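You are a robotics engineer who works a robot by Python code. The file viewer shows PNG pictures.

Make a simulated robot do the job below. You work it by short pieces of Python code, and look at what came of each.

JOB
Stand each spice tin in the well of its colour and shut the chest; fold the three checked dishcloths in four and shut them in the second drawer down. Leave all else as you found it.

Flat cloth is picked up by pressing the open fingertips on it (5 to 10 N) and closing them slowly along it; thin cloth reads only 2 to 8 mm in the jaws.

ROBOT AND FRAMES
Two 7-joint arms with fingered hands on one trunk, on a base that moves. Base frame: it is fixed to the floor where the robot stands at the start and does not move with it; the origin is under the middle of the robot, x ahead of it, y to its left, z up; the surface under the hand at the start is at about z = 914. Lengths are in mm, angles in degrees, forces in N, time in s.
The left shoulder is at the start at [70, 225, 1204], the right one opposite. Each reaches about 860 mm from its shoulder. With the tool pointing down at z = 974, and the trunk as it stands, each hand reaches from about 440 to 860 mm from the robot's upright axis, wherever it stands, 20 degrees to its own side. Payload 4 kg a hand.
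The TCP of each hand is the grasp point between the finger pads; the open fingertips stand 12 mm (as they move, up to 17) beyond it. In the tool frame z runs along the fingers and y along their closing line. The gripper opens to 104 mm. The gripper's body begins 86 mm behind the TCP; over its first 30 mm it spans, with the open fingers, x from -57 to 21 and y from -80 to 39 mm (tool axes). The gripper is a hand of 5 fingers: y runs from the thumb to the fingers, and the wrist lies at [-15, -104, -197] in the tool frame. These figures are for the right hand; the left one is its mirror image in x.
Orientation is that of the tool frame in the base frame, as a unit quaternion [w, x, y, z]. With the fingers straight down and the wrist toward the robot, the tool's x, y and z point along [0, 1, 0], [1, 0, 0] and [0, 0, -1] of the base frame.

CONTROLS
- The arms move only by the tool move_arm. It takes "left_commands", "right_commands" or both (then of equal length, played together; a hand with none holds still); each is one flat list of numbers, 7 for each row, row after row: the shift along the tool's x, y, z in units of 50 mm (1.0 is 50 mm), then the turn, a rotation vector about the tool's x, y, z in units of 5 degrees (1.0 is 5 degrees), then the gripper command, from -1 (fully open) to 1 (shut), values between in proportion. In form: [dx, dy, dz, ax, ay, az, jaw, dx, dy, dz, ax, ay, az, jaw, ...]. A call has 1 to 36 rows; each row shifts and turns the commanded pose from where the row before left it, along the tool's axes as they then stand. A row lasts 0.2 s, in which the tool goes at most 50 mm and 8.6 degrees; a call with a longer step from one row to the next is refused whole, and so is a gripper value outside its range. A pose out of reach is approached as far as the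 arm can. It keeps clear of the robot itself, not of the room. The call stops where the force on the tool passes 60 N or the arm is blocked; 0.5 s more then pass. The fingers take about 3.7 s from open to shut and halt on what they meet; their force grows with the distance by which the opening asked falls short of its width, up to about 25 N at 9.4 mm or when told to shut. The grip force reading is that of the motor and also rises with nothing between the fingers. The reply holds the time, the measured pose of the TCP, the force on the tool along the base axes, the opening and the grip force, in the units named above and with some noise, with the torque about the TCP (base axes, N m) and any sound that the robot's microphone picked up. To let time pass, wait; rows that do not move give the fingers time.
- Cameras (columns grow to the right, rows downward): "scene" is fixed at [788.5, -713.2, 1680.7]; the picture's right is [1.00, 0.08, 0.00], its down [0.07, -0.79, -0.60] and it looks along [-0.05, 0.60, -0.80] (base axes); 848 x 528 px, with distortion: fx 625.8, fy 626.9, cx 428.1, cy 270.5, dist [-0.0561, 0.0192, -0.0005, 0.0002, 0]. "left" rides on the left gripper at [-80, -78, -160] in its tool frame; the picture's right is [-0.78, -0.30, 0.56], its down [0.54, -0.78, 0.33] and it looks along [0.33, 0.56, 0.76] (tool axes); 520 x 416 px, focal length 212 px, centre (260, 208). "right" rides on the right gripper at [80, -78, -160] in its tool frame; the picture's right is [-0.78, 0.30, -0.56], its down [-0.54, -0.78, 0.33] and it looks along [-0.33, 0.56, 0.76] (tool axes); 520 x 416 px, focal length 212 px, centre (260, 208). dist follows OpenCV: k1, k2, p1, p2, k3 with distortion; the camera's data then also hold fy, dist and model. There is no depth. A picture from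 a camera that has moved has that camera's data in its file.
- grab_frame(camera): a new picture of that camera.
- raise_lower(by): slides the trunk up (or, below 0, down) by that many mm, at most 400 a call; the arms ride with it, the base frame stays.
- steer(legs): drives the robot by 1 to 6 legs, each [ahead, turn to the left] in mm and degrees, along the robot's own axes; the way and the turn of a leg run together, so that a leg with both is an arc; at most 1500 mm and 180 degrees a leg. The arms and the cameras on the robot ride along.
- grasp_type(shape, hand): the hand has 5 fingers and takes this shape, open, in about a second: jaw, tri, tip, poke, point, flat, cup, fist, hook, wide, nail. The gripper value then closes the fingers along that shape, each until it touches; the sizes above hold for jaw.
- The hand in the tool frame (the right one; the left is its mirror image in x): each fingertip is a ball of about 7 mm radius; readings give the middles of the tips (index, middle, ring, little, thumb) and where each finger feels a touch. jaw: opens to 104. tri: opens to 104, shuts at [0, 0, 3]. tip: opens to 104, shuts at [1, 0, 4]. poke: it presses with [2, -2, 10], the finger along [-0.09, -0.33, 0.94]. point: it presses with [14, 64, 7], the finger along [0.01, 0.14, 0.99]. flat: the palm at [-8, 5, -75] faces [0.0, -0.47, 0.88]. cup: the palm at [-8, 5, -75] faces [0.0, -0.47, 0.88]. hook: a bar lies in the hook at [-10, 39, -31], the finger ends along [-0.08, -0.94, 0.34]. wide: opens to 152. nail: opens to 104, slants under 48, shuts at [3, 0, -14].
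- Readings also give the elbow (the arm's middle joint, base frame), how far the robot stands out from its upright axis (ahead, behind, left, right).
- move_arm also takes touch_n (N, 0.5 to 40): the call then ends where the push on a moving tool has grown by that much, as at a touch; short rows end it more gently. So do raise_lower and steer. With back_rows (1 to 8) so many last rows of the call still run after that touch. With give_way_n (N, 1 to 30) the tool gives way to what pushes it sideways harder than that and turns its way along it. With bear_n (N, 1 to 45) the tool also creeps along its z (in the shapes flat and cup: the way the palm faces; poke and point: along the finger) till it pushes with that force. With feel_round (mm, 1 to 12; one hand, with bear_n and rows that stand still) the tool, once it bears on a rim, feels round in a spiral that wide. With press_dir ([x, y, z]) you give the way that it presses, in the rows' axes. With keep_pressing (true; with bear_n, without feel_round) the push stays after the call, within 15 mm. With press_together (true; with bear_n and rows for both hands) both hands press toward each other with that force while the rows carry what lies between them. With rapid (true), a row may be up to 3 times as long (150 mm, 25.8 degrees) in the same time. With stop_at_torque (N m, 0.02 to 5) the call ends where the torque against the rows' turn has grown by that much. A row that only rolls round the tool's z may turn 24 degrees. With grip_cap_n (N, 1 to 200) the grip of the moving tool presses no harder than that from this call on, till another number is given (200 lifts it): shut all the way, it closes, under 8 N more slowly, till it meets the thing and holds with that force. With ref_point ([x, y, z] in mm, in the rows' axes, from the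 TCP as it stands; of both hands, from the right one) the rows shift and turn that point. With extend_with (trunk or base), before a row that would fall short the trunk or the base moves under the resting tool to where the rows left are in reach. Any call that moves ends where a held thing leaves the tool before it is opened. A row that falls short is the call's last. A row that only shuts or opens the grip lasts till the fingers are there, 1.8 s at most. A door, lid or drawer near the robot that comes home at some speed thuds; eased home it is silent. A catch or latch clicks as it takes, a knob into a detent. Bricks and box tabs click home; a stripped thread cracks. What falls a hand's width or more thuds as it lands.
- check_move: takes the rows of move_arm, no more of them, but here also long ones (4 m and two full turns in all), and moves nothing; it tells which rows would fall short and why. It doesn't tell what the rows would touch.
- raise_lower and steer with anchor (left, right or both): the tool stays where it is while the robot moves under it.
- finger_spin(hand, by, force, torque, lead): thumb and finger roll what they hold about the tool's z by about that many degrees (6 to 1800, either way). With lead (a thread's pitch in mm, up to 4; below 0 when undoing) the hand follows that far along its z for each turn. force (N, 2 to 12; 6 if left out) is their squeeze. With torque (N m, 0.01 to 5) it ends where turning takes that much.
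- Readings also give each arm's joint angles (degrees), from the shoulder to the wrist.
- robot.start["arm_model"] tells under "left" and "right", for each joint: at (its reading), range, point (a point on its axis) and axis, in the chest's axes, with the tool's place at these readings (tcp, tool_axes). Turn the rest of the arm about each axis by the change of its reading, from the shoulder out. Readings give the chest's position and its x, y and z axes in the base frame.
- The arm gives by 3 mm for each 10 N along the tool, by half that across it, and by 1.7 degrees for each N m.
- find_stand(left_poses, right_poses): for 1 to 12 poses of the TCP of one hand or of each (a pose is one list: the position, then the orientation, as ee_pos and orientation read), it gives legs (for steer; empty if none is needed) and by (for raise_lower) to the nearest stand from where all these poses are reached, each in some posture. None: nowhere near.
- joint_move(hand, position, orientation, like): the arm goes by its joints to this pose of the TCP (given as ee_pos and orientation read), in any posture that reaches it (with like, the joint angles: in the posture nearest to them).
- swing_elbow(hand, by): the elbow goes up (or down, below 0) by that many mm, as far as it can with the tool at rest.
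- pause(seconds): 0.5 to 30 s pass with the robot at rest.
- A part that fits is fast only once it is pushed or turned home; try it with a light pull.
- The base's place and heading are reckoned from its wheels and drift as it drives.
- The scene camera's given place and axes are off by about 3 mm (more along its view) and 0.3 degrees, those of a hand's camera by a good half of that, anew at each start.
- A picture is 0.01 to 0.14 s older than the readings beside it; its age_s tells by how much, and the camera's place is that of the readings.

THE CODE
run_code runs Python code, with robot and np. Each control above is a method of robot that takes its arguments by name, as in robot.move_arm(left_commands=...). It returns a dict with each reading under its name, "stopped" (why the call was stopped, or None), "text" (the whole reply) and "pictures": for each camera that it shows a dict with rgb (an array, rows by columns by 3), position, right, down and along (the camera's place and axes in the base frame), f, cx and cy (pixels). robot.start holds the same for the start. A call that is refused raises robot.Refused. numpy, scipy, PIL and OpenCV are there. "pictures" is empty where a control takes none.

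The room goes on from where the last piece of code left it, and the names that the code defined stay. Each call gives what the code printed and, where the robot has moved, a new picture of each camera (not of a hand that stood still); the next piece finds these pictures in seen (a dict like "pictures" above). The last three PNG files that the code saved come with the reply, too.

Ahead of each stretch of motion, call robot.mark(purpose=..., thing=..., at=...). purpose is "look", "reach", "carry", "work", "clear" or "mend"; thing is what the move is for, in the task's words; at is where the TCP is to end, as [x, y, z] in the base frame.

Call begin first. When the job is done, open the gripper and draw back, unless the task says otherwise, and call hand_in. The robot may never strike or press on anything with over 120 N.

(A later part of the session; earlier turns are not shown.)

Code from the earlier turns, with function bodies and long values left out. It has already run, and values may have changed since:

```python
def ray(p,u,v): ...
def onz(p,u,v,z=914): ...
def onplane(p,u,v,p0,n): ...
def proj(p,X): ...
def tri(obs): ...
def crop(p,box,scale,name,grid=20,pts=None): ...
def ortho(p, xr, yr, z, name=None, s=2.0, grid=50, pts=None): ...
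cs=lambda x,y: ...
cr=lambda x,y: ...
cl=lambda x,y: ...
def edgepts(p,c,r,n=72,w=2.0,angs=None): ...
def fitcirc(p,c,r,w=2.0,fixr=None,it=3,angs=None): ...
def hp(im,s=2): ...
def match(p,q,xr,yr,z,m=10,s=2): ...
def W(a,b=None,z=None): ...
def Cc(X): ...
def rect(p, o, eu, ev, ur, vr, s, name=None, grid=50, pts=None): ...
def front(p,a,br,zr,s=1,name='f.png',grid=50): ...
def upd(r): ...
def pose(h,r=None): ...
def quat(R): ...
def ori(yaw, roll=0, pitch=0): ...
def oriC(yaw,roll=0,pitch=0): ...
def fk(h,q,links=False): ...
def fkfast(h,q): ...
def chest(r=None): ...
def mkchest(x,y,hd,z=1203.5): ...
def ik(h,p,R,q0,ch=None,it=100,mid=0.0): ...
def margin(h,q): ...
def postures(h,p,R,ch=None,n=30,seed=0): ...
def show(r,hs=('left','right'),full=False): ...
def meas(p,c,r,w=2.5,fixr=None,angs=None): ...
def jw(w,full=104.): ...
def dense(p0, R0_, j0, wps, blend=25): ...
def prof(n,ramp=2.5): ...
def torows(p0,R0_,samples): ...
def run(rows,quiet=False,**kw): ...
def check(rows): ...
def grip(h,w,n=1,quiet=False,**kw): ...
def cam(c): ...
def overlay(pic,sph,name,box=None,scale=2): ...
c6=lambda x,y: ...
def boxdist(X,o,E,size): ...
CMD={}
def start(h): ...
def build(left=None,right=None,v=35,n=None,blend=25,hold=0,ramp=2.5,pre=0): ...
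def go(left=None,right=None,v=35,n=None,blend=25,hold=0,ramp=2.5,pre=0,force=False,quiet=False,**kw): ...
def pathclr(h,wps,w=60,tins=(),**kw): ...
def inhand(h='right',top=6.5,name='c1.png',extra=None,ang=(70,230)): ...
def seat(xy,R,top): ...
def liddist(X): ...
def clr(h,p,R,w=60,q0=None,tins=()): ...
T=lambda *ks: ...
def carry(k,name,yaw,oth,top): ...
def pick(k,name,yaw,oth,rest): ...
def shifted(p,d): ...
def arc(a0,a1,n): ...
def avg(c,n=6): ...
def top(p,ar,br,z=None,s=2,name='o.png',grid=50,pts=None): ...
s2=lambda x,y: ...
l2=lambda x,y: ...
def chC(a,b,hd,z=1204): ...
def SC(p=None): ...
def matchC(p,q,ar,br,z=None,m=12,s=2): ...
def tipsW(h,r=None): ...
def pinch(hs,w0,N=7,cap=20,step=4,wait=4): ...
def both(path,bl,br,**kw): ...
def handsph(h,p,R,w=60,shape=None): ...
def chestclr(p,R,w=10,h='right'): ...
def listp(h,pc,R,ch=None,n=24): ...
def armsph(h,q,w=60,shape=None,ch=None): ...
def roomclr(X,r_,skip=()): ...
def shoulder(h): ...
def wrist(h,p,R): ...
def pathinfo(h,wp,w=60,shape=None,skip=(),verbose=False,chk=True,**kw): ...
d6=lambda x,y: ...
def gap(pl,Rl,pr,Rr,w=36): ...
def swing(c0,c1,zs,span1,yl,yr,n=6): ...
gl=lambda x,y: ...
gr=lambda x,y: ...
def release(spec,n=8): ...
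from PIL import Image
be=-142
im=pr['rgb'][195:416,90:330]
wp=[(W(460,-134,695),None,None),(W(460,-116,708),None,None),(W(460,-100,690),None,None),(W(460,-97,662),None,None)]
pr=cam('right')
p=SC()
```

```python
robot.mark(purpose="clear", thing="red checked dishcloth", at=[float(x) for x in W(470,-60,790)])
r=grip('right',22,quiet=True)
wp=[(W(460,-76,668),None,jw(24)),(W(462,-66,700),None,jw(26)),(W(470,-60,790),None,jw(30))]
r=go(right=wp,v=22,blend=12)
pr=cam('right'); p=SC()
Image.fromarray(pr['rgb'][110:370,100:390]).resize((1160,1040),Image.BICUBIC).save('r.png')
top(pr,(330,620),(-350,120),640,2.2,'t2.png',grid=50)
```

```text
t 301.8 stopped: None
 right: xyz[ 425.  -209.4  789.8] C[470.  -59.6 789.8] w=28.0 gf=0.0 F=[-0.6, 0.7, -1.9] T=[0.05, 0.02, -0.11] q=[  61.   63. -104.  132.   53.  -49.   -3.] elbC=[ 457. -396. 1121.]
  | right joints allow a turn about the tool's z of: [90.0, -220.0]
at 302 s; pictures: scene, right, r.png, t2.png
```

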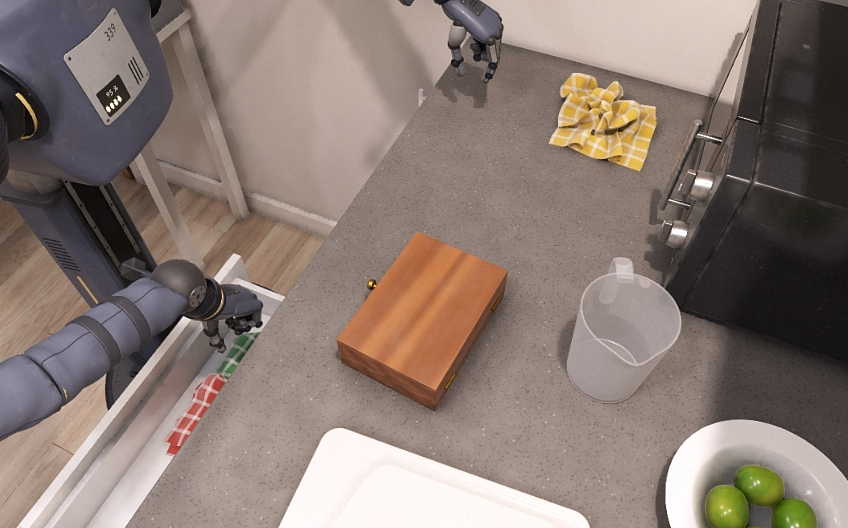

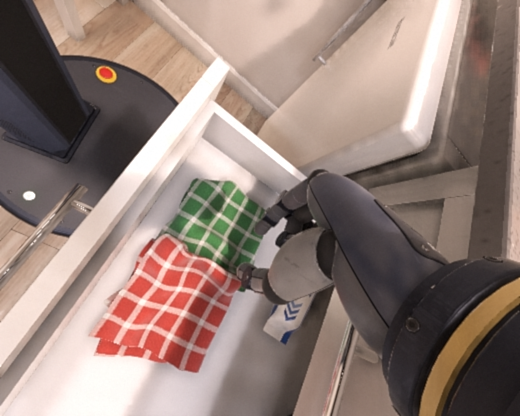

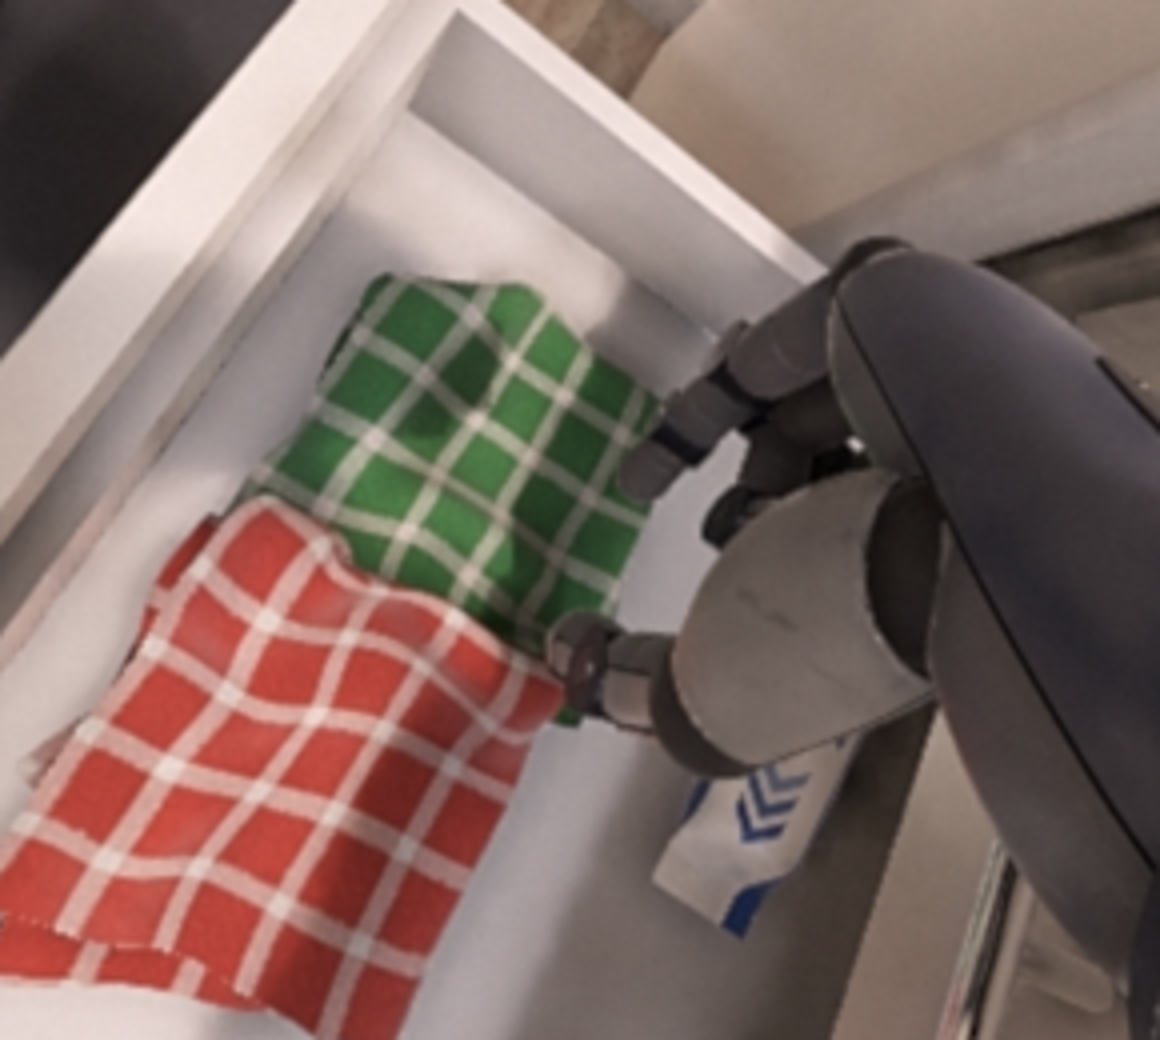

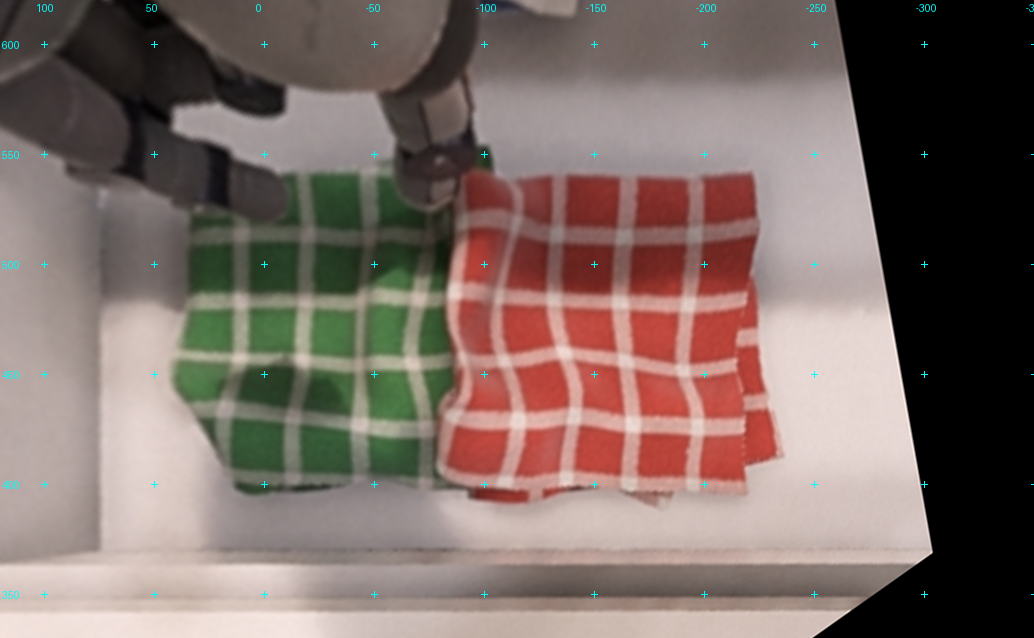

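```python
ps=[SC() for i in range(6)]
pm=dict(ps[0]); pm['rgb']=np.mean([q['rgb'].astype(float) for q in ps],0).astype(np.uint8)
Image.fromarray(pm['rgb'][65:175,540:665]).resize((1125,990),Image.BICUBIC).save('s.png')
top(pm,(790,1020),(440,720),917,4,'t1.png',grid=50)
pls=[cam('left') for i in range(6)]
pl=dict(pls[0]); pl['rgb']=np.mean([q['rgb'].astype(float) for q in pls],0).astype(np.uint8)
Image.fromarray(pl['rgb'][115:205,185:280]).resize((950,900),Image.BICUBIC).save('l.png')
```

```text
at 302 s; pictures: s.png, t1.png, l.png
```

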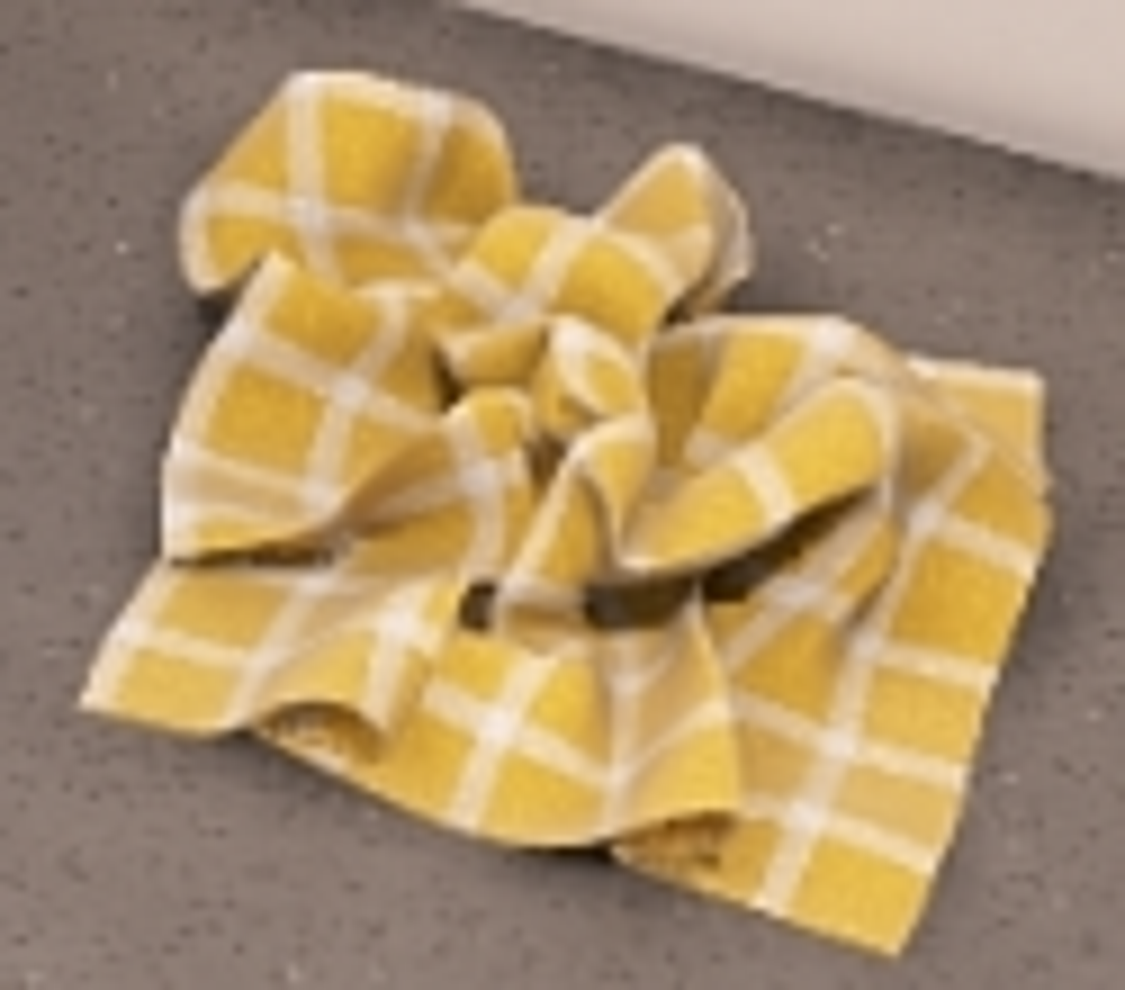

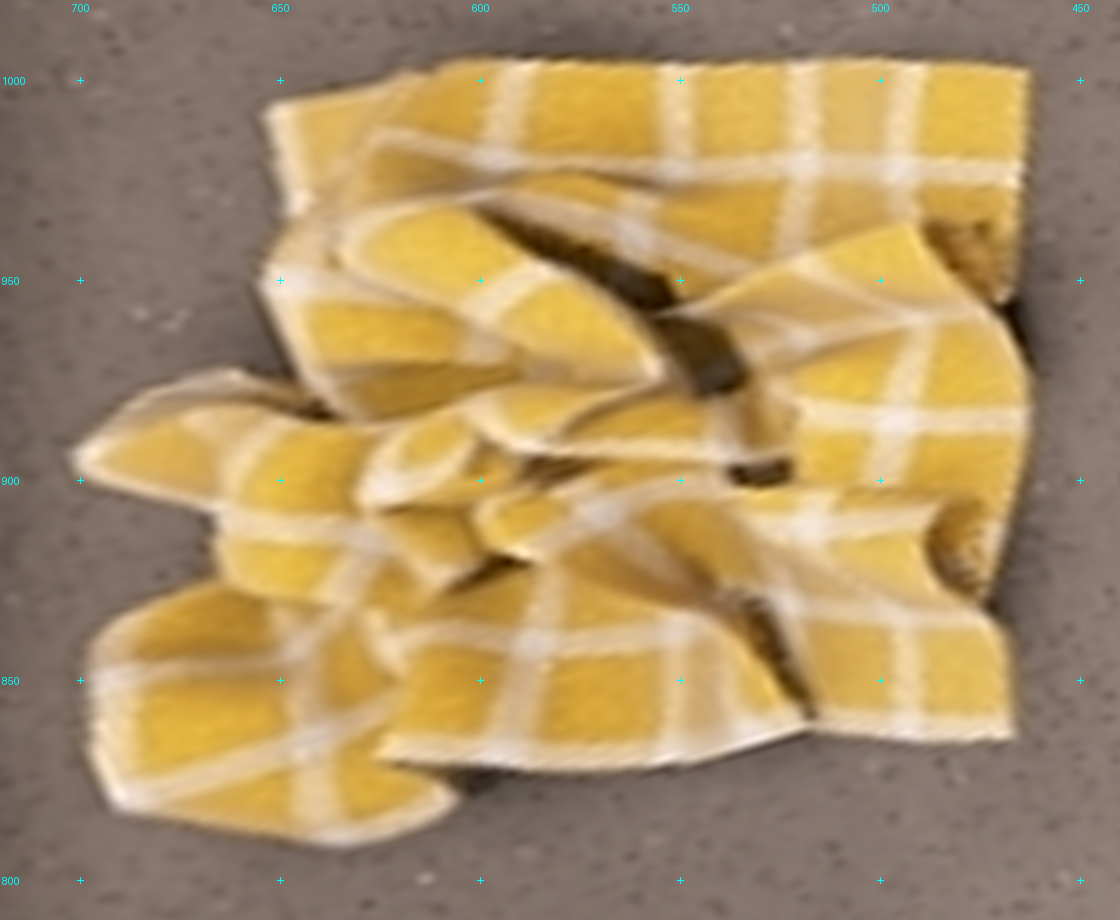

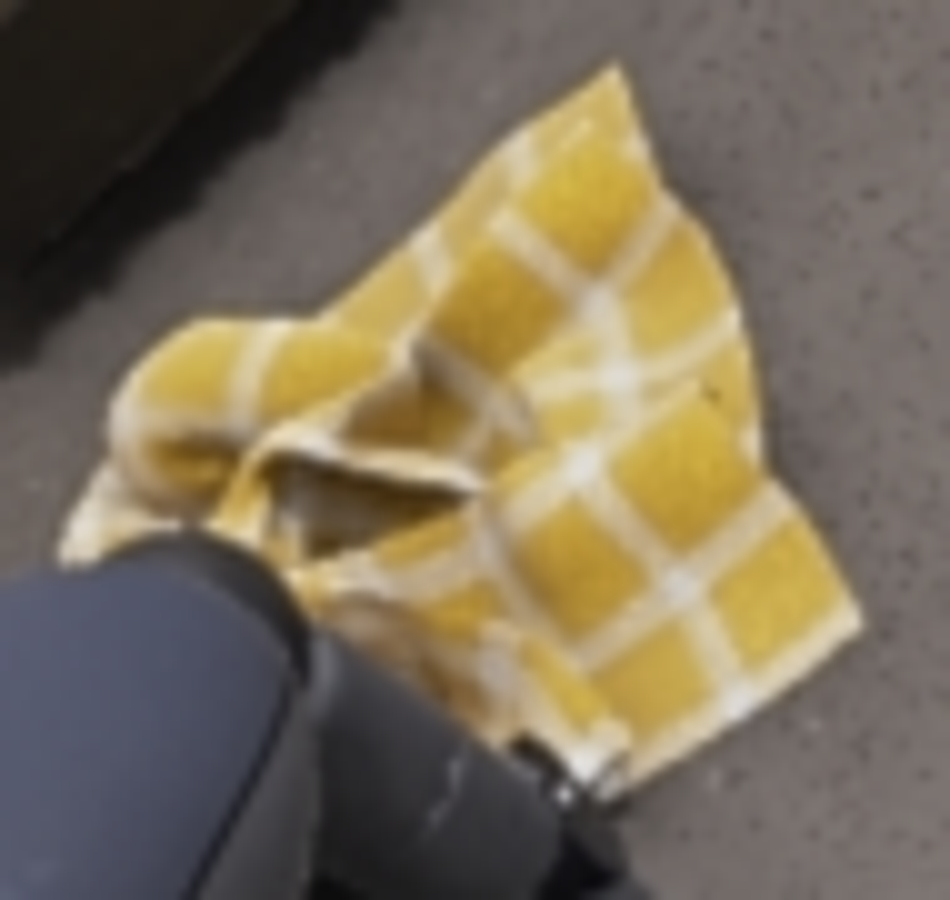

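```python
TH=np.array([0,-26.6,2.8])
def tcp_from_thumb(pt,R): return np.array(pt)-R@TH
Rl0=oriC(48,0,-17)
print('index rel',(Rl0@np.array([0,49.7,1.2])).round(1))
pl0=tcp_from_thumb(W(851,478,958),Rl0); pl1=tcp_from_thumb(W(851,478,927),Rl0)
wl=[(W(790,485,1010),oriC(30,0,-10),jw(36)),(pl0+[0,0,22],Rl0,jw(36)),(pl0,Rl0,jw(36))]
wr=[(W(478,30,900),oriC(90,0,15),jw(36)),(W(497,70,1015),oriC(82,0,10),jw(36)),(W(600,150,1035),oriC(72),jw(36)),(W(690,215,1012),oriC(65),jw(36))]
print(pathinfo('left',wl+[(pl1,Rl0,None)],w=36,shape='tip',v=34,blend=30))
print(pathinfo('right',wr,w=36,shape='tip',v=36,blend=50))
print(Cc(pl0),Cc(wrist('left',pl1,Rl0)))
for tb in ((615,450),(615,420)):
    pe=tcp_from_thumb(W(*tb,924),Rl0); print(gap(pe,Rl0,wr[-1][0],wr[-1][1]))
```

```text
index rel [41.9 23.2 13.4]
(12, 434, 583, {'counter': 4, 'cab': 19, 'fridge': 146, 'handles': 516, 'front2': 452, 'bar2': 608, 'sideL': 463, 'sideR': 855, 'inner': 496, 'chest': 219}, True)
(17, 270, 471, {'counter': 45, 'cab': 74, 'fridge': 96, 'handles': 69, 'front2': 107, 'bar2': 189, 'sideL': 125, 'sideR': 351, 'inner': 113, 'chest': 75}, True)
[867.5 496.3 968.5] [ 750.9  389.3 1095.5]
81.6397663347483
62.96692109731379
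at 302 s; pictures: scene
```

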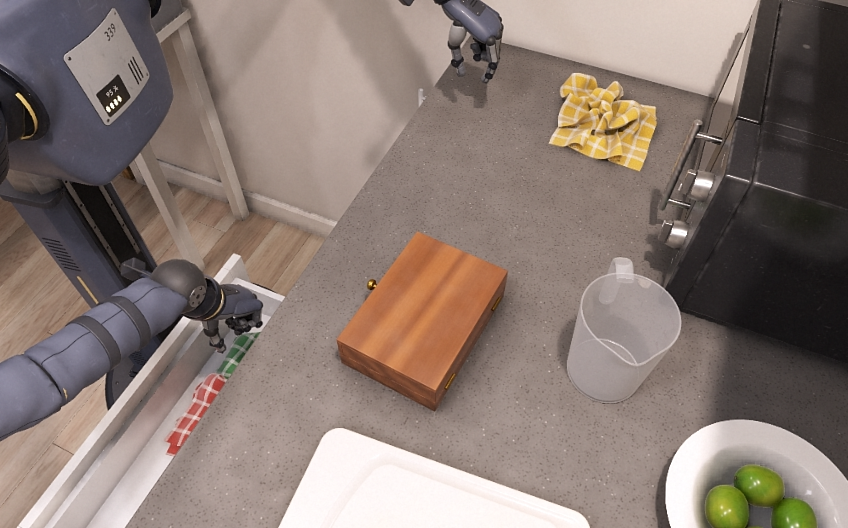

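```python
wr=[(W(478,25,900),oriC(90,0,15),jw(36)),(W(497,65,1015),oriC(82,0,10),jw(36)),(W(600,135,1035),oriC(70),jw(36)),(W(700,190,1020),oriC(62),jw(36))]
print([round(gap(tcp_from_thumb(W(851+(615-851)*u,478+(450-478)*u,924),Rl0),Rl0,wr[-1][0],wr[-1][1])) for u in np.linspace(0,1,6)])
print(pathinfo('right',wr,w=36,shape='tip',v=36,blend=50))
robot.mark(purpose="reach", thing="yellow checked dishcloth", at=[float(x) for x in pl1])
r=go(left=wl,right=wr,v=36,blend=45)
pl=cam('left'); pr=cam('right'); p=SC()
tp=[Cc(t).round(1) for t in tipsW('left')]; print(tp)
top(pl,(790,1020),(440,720),917,4,'t1.png',grid=50,pts=[W(851,478,917)])
Image.fromarray(pl['rgb'][110:330,130:370]).resize((1080,990),Image.BICUBIC).save('l.png')
```

```text
[117, 103, 76, 66, 78, 106]
(17, 268, 463, {'counter': 45, 'cab': 74, 'fridge': 99, 'handles': 69, 'front2': 107, 'bar2': 189, 'sideL': 126, 'sideR': 351, 'inner': 113, 'chest': 58}, True)
t 305.7 stopped: None
 left: xyz[981.8 185.8 968.5] C[867.8 495.3 968.5] w=37.0 gf=0.1 F=[-0.6, -0.7, 1.3] T=[0.09, 0.06, 0.13] q=[ 86.  27. -97.  59.  36. -68.  86.] elbC=[ 459.  484. 1180.]
 right: xyz[ 722.5  -47.1 1020.3] C[ 698.5  190.7 1020.3] w=34.0 gf=0.2 F=[-1.5, 0.0, -1.0] T=[0.18, -0.24, -0.2] q=[ 85.  25. -82.  95.  74. -61.  20.] elbC=[ 588. -208. 1184.]
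  | left joints allow a turn about the tool's z of: [60.0, -40.0]
  | right joints allow a turn about the tool's z of: [160.0, -110.0]
[array([885.5, 513.5, 972.1]), array([ 849.3,  488.5, 1012.2]), array([ 834.4,  495.4, 1019.2]), array([ 824.2,  501.3, 1024.7]), array([851.2, 478.6, 957.7])]
at 306 s; pictures: scene, right, left, t1.png, l.png
```

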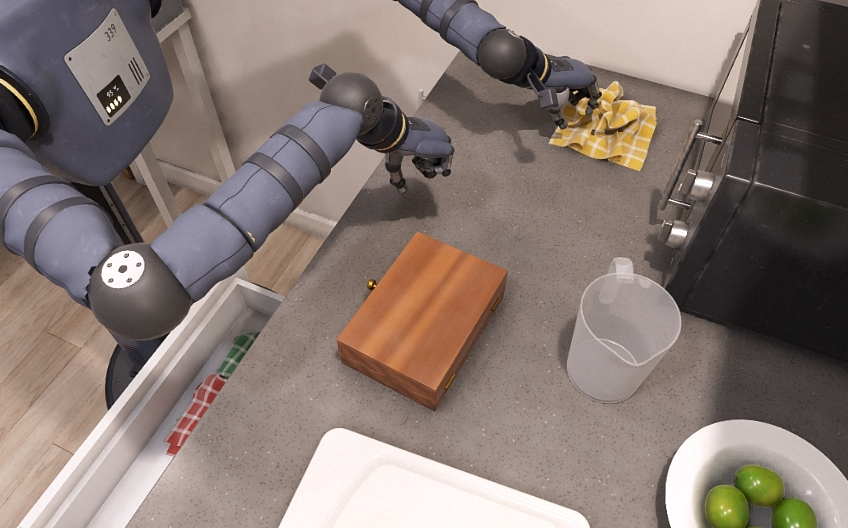

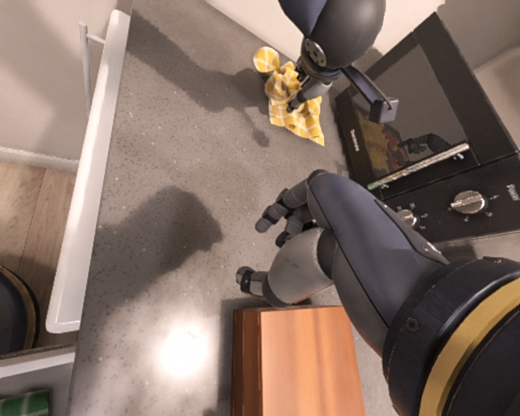

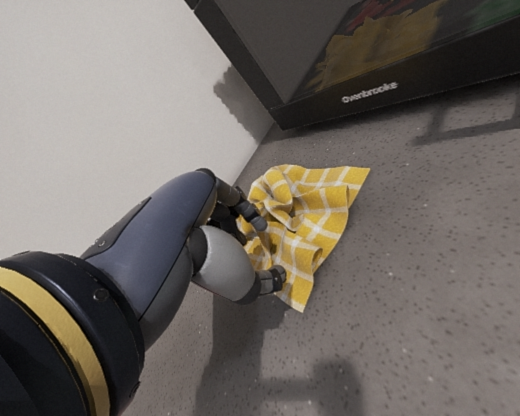

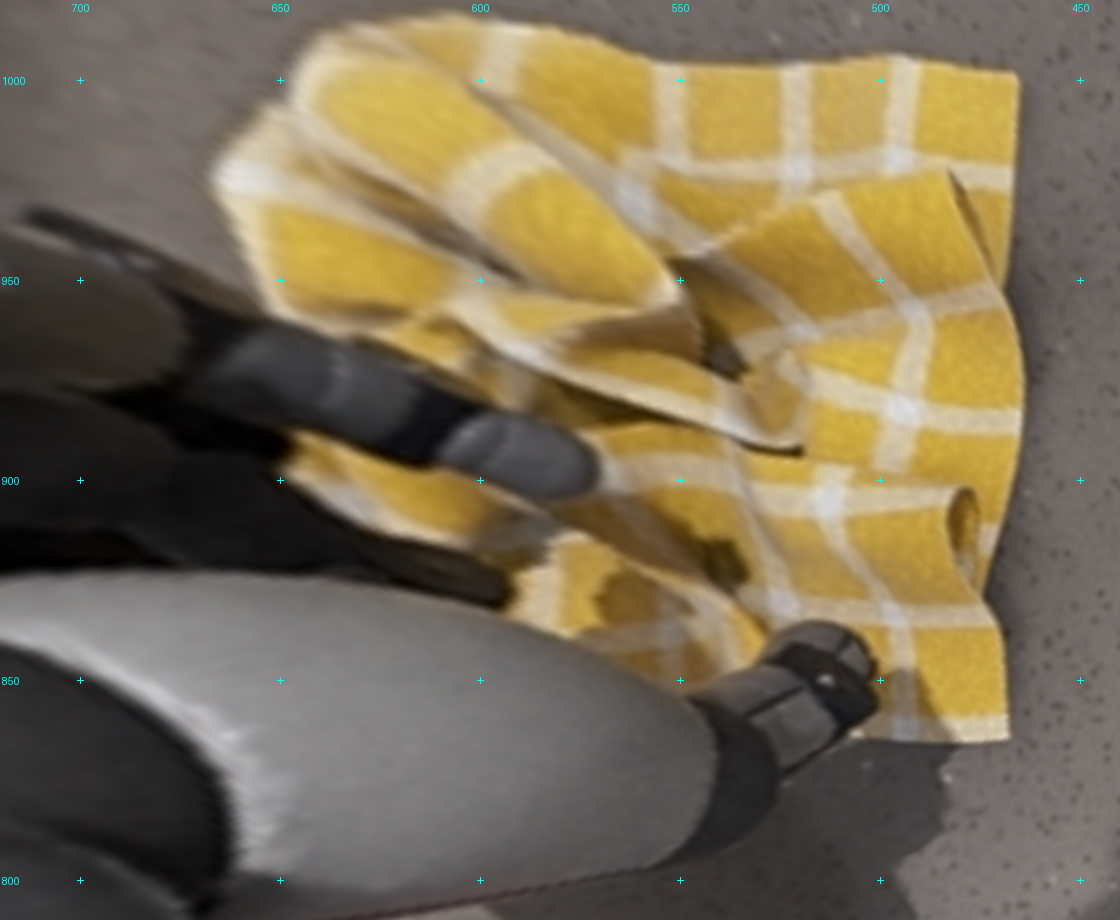

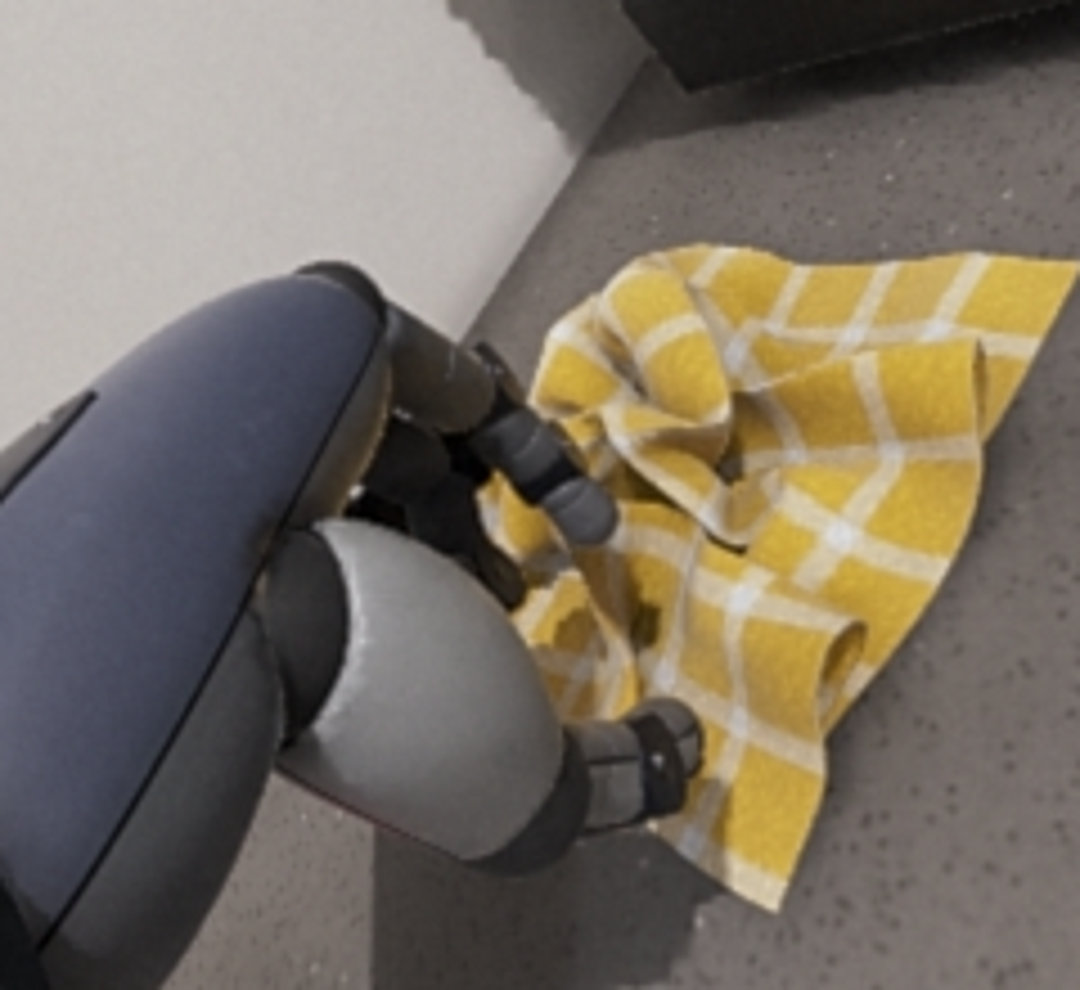

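```python
pR,RR=pose('right')
path=[(805,448),(725,442),(622,460)]
print([round(gap(tcp_from_thumb(W(*q,924),Rl0),Rl0,pR,RR)) for q in [(851,478),(805,448),(765,444),(725,442),(680,450),(622,460)]])
r=go(left=[(tcp_from_thumb(W(850.5,479,927.5),Rl0),Rl0,None)],v=14,quiet=True)
robot.mark(purpose="work", thing="yellow checked dishcloth", at=[float(x) for x in tcp_from_thumb(W(622,460,924),Rl0)])
pdir=[float(x) for x in Rl0.T@np.array([0,0,-1.])]
r=go(left=[(tcp_from_thumb(W(*q,927.5),Rl0),Rl0,None) for q in path],v=18,pre=4,blend=40,bear_n=5,press_dir=pdir)
pl=cam('left'); pr=cam('right'); p=SC()
tp=[Cc(t).round(1) for t in tipsW('left')]; print(tp)
top(p,(560,1020),(180,740),917,1.9,'t1.png',grid=50)
top(pl,(560,1020),(180,740),917,1.9,'t2.png',grid=50)
top(pr,(560,1020),(180,740),917,1.9,'t3.png',grid=50)
```

```text
[117, 83, 59, 45, 62, 105]
t 311.1 stopped: None
 left: xyz[759.3 241.7 934.6] C[639.2 475.7 934.6] w=36.5 gf=0.1 F=[-0.6, -3.8, 5.2] T=[0.26, -0.17, 0.23] q=[ 78.  57. -98. 118.  23. -92. 107.] elbC=[ 326.  598. 1165.]
  | left_touch: [-, -, -, -, [-3.8, -29.4, 12.0]]
  | left joints allow a turn about the tool's z of: [260.0, -70.0]
[array([656.5, 494.3, 938.2]), array([620.7, 468.8, 978.3]), array([605.6, 475.4, 985.2]), array([595.3, 481.2, 990.6]), array([623. , 458.7, 923.8])]
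at 311 s; pictures: scene, left, t1.png, t2.png, t3.png
```

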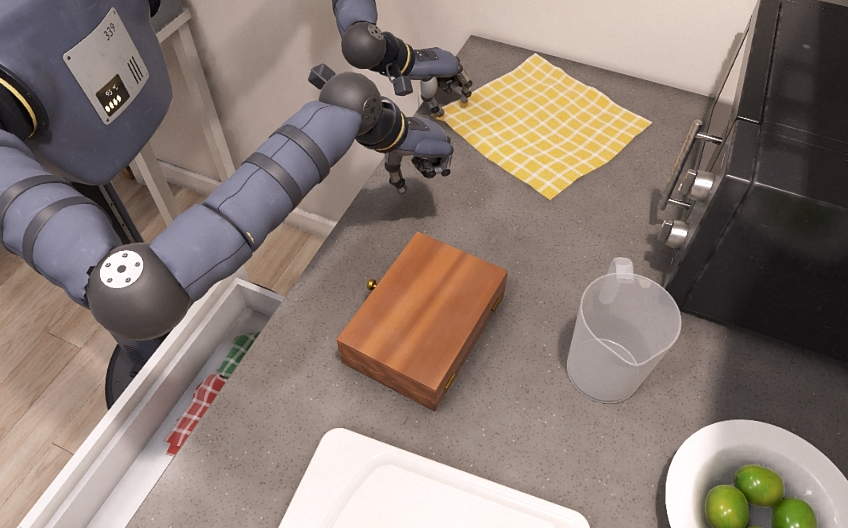

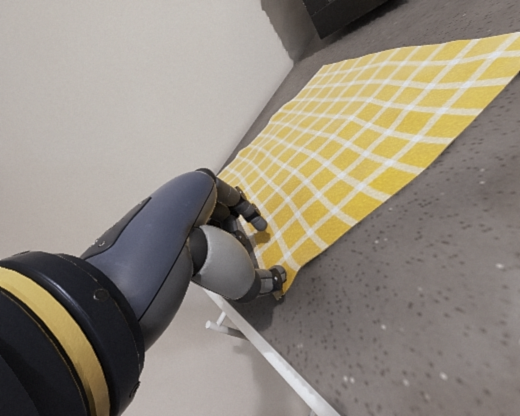

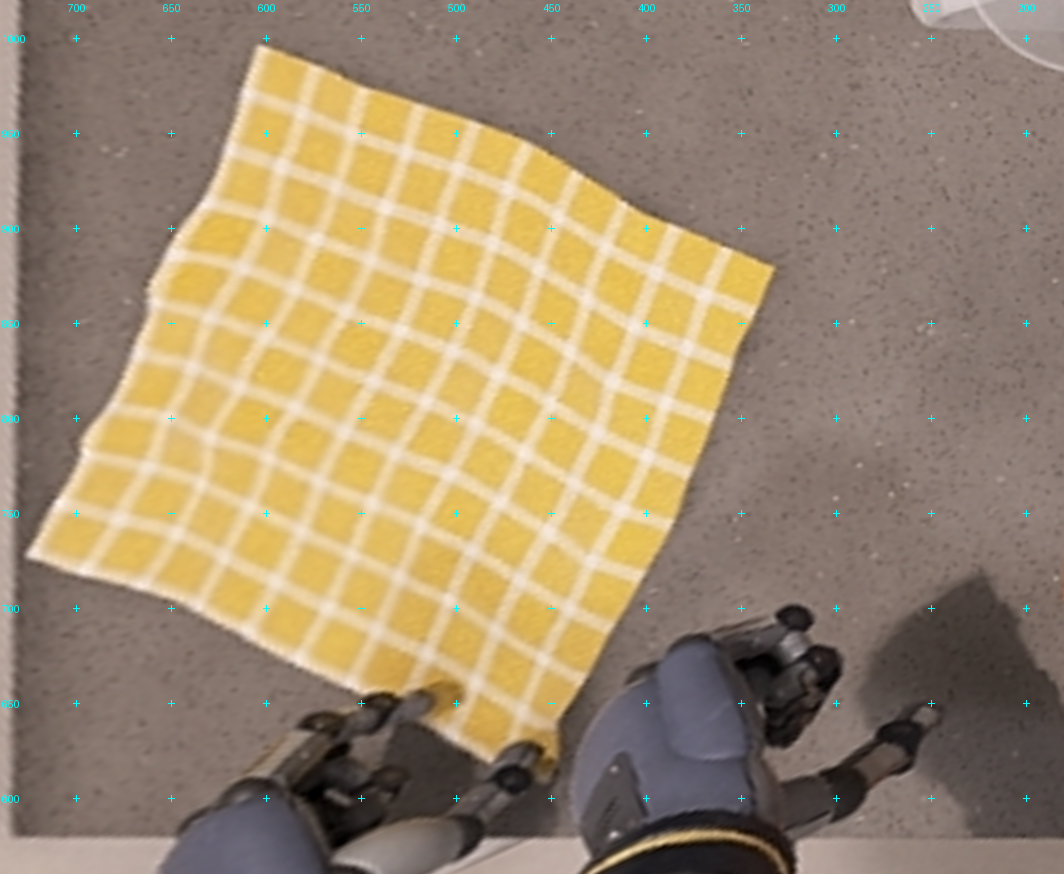

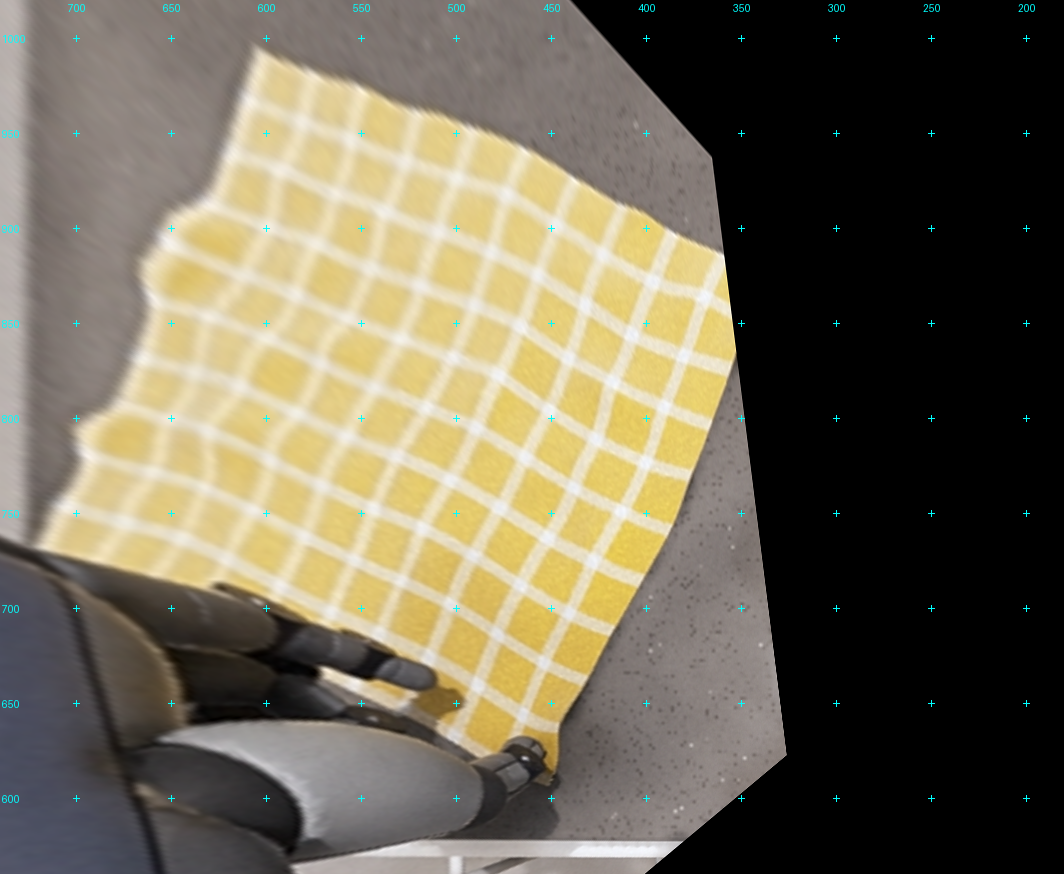

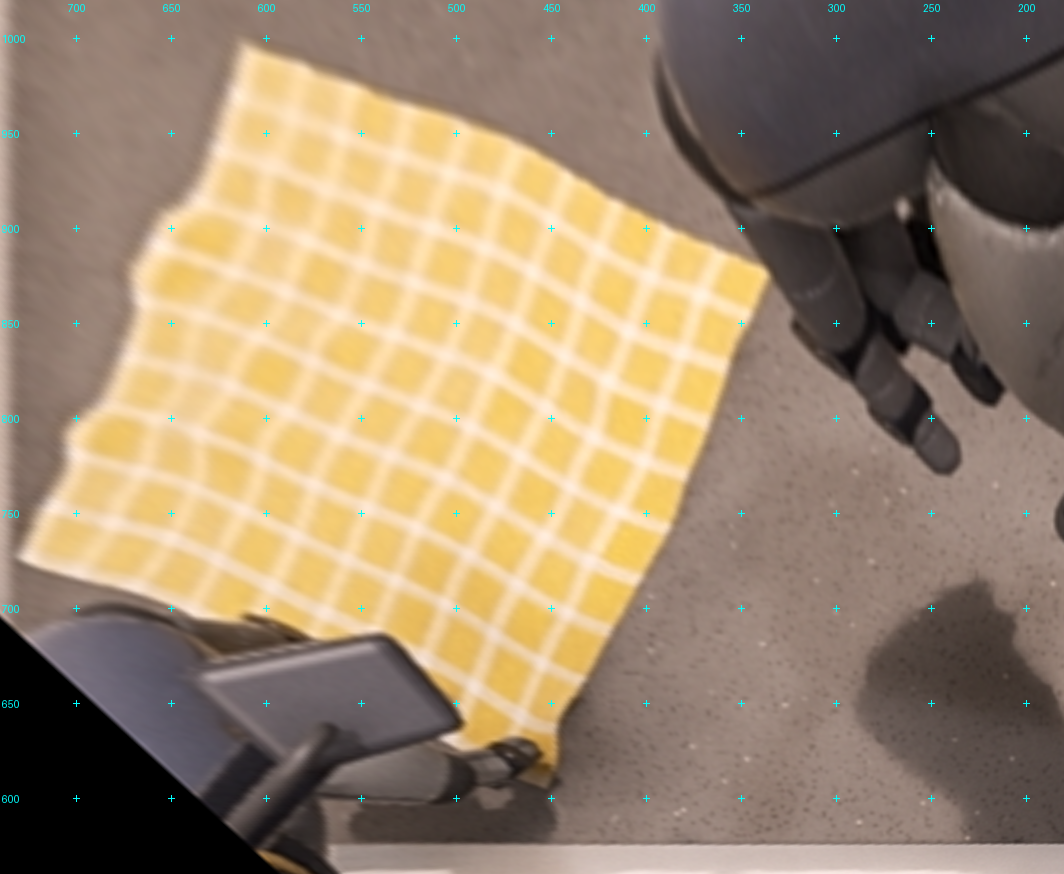

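```python
top(pl,(590,700),(410,530),917,8,'t2.png',grid=10)
top(pr,(590,700),(410,530),917,8,'t3.png',grid=10)
top(p,(590,700),(410,530),917,8,'t1.png',grid=10)
```

```text
at 311 s; pictures: t2.png, t3.png, t1.png
```

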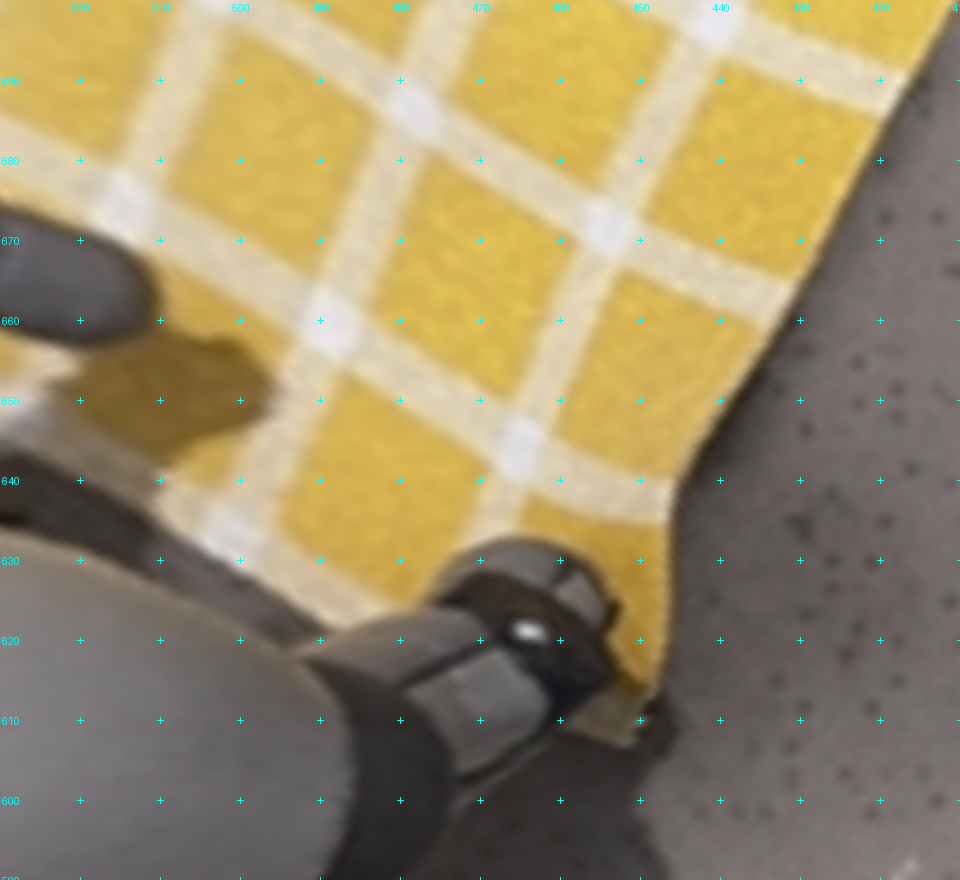

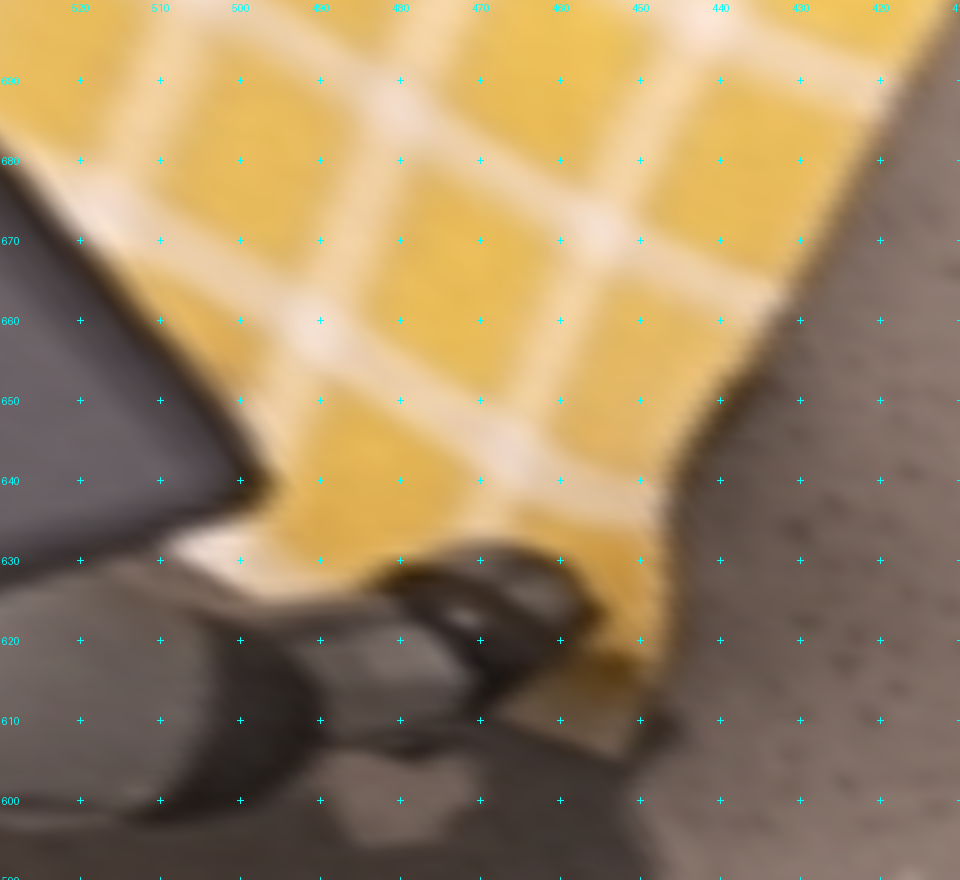

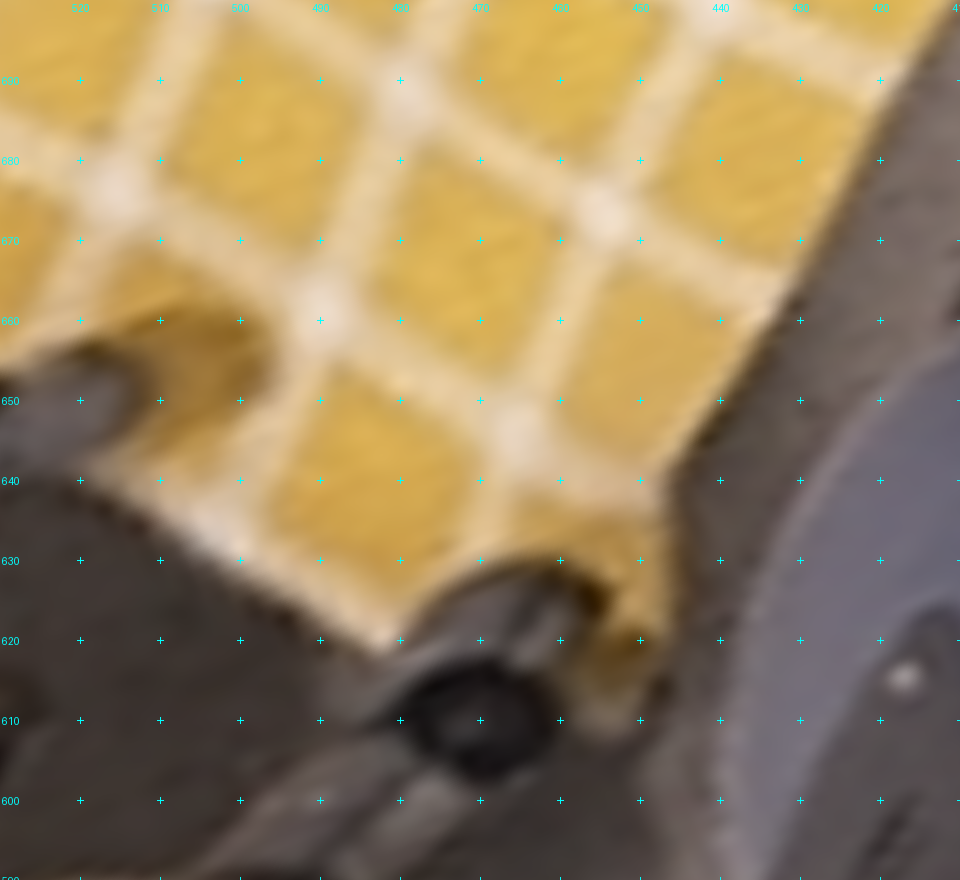

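```python
Rl1=oriC(48)
tq=W(623,458.7,925)
robot.mark(purpose="work", thing="yellow checked dishcloth", at=[float(x) for x in tcp_from_thumb(tq,Rl1)])
CMD.clear()
r=go(left=[(tcp_from_thumb(tq,oriC(48,0,-8.5)),oriC(48,0,-8.5),None),(tcp_from_thumb(tq,Rl1),Rl1,None)],v=14,blend=2)
print([Cc(t).round(1) for t in tipsW('left')])
r=pinch(['left'],36,wait=2,step=6)
pl=cam('left'); pr=cam('right'); p=SC()
Image.fromarray(pl['rgb'][150:340,170:390]).resize((1100,950),Image.BICUBIC).save('l.png')
top(p,(560,1020),(180,740),917,1.9,'t1.png',grid=50)
top(pr,(570,740),(380,560),917,5,'t3.png',grid=20)
```

```text
t 313.4 stopped: None
 left: xyz[761.2 244.8 926.5] C[640.  479.3 926.5] w=37.8 gf=0.1 F=[-0.4, 1.8, 3.8] T=[-0.36, -0.11, -0.12] q=[ 80.  59. -93. 110.  44. -83.  95.] elbC=[ 319.  601. 1174.]
  | left joints allow a turn about the tool's z of: [230.0, -100.0]
[array([656.7, 498.1, 922.3]), array([631.1, 481.9, 974.6]), array([617.3, 491. , 981.6]), array([608.2, 498.1, 987.6]), array([621.5, 459.1, 923. ])]
t 316.5 stopped: None
 left: xyz[761.6 244.3 925.2] C[640.6 478.9 925.2] w=7.0 gf=20.0 F=[-1.7, -0.2, 7.0] T=[-0.05, -0.3, -0.14] q=[ 80.  59. -93. 110.  43. -83.  95.] elbC=[ 319.  601. 1173.]
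  | left_mean force: [-0.8, 1.26, 6.0]
  | left_touch: [[-4.2, 8.9, 10.7], -, -, -, -]
  | right_mean force: [-1.46, -0.05, -1.15]
  | left joints allow a turn about the tool's z of: [230.0, -100.0]
at 317 s; pictures: scene, left, l.png, t1.png, t3.png
```

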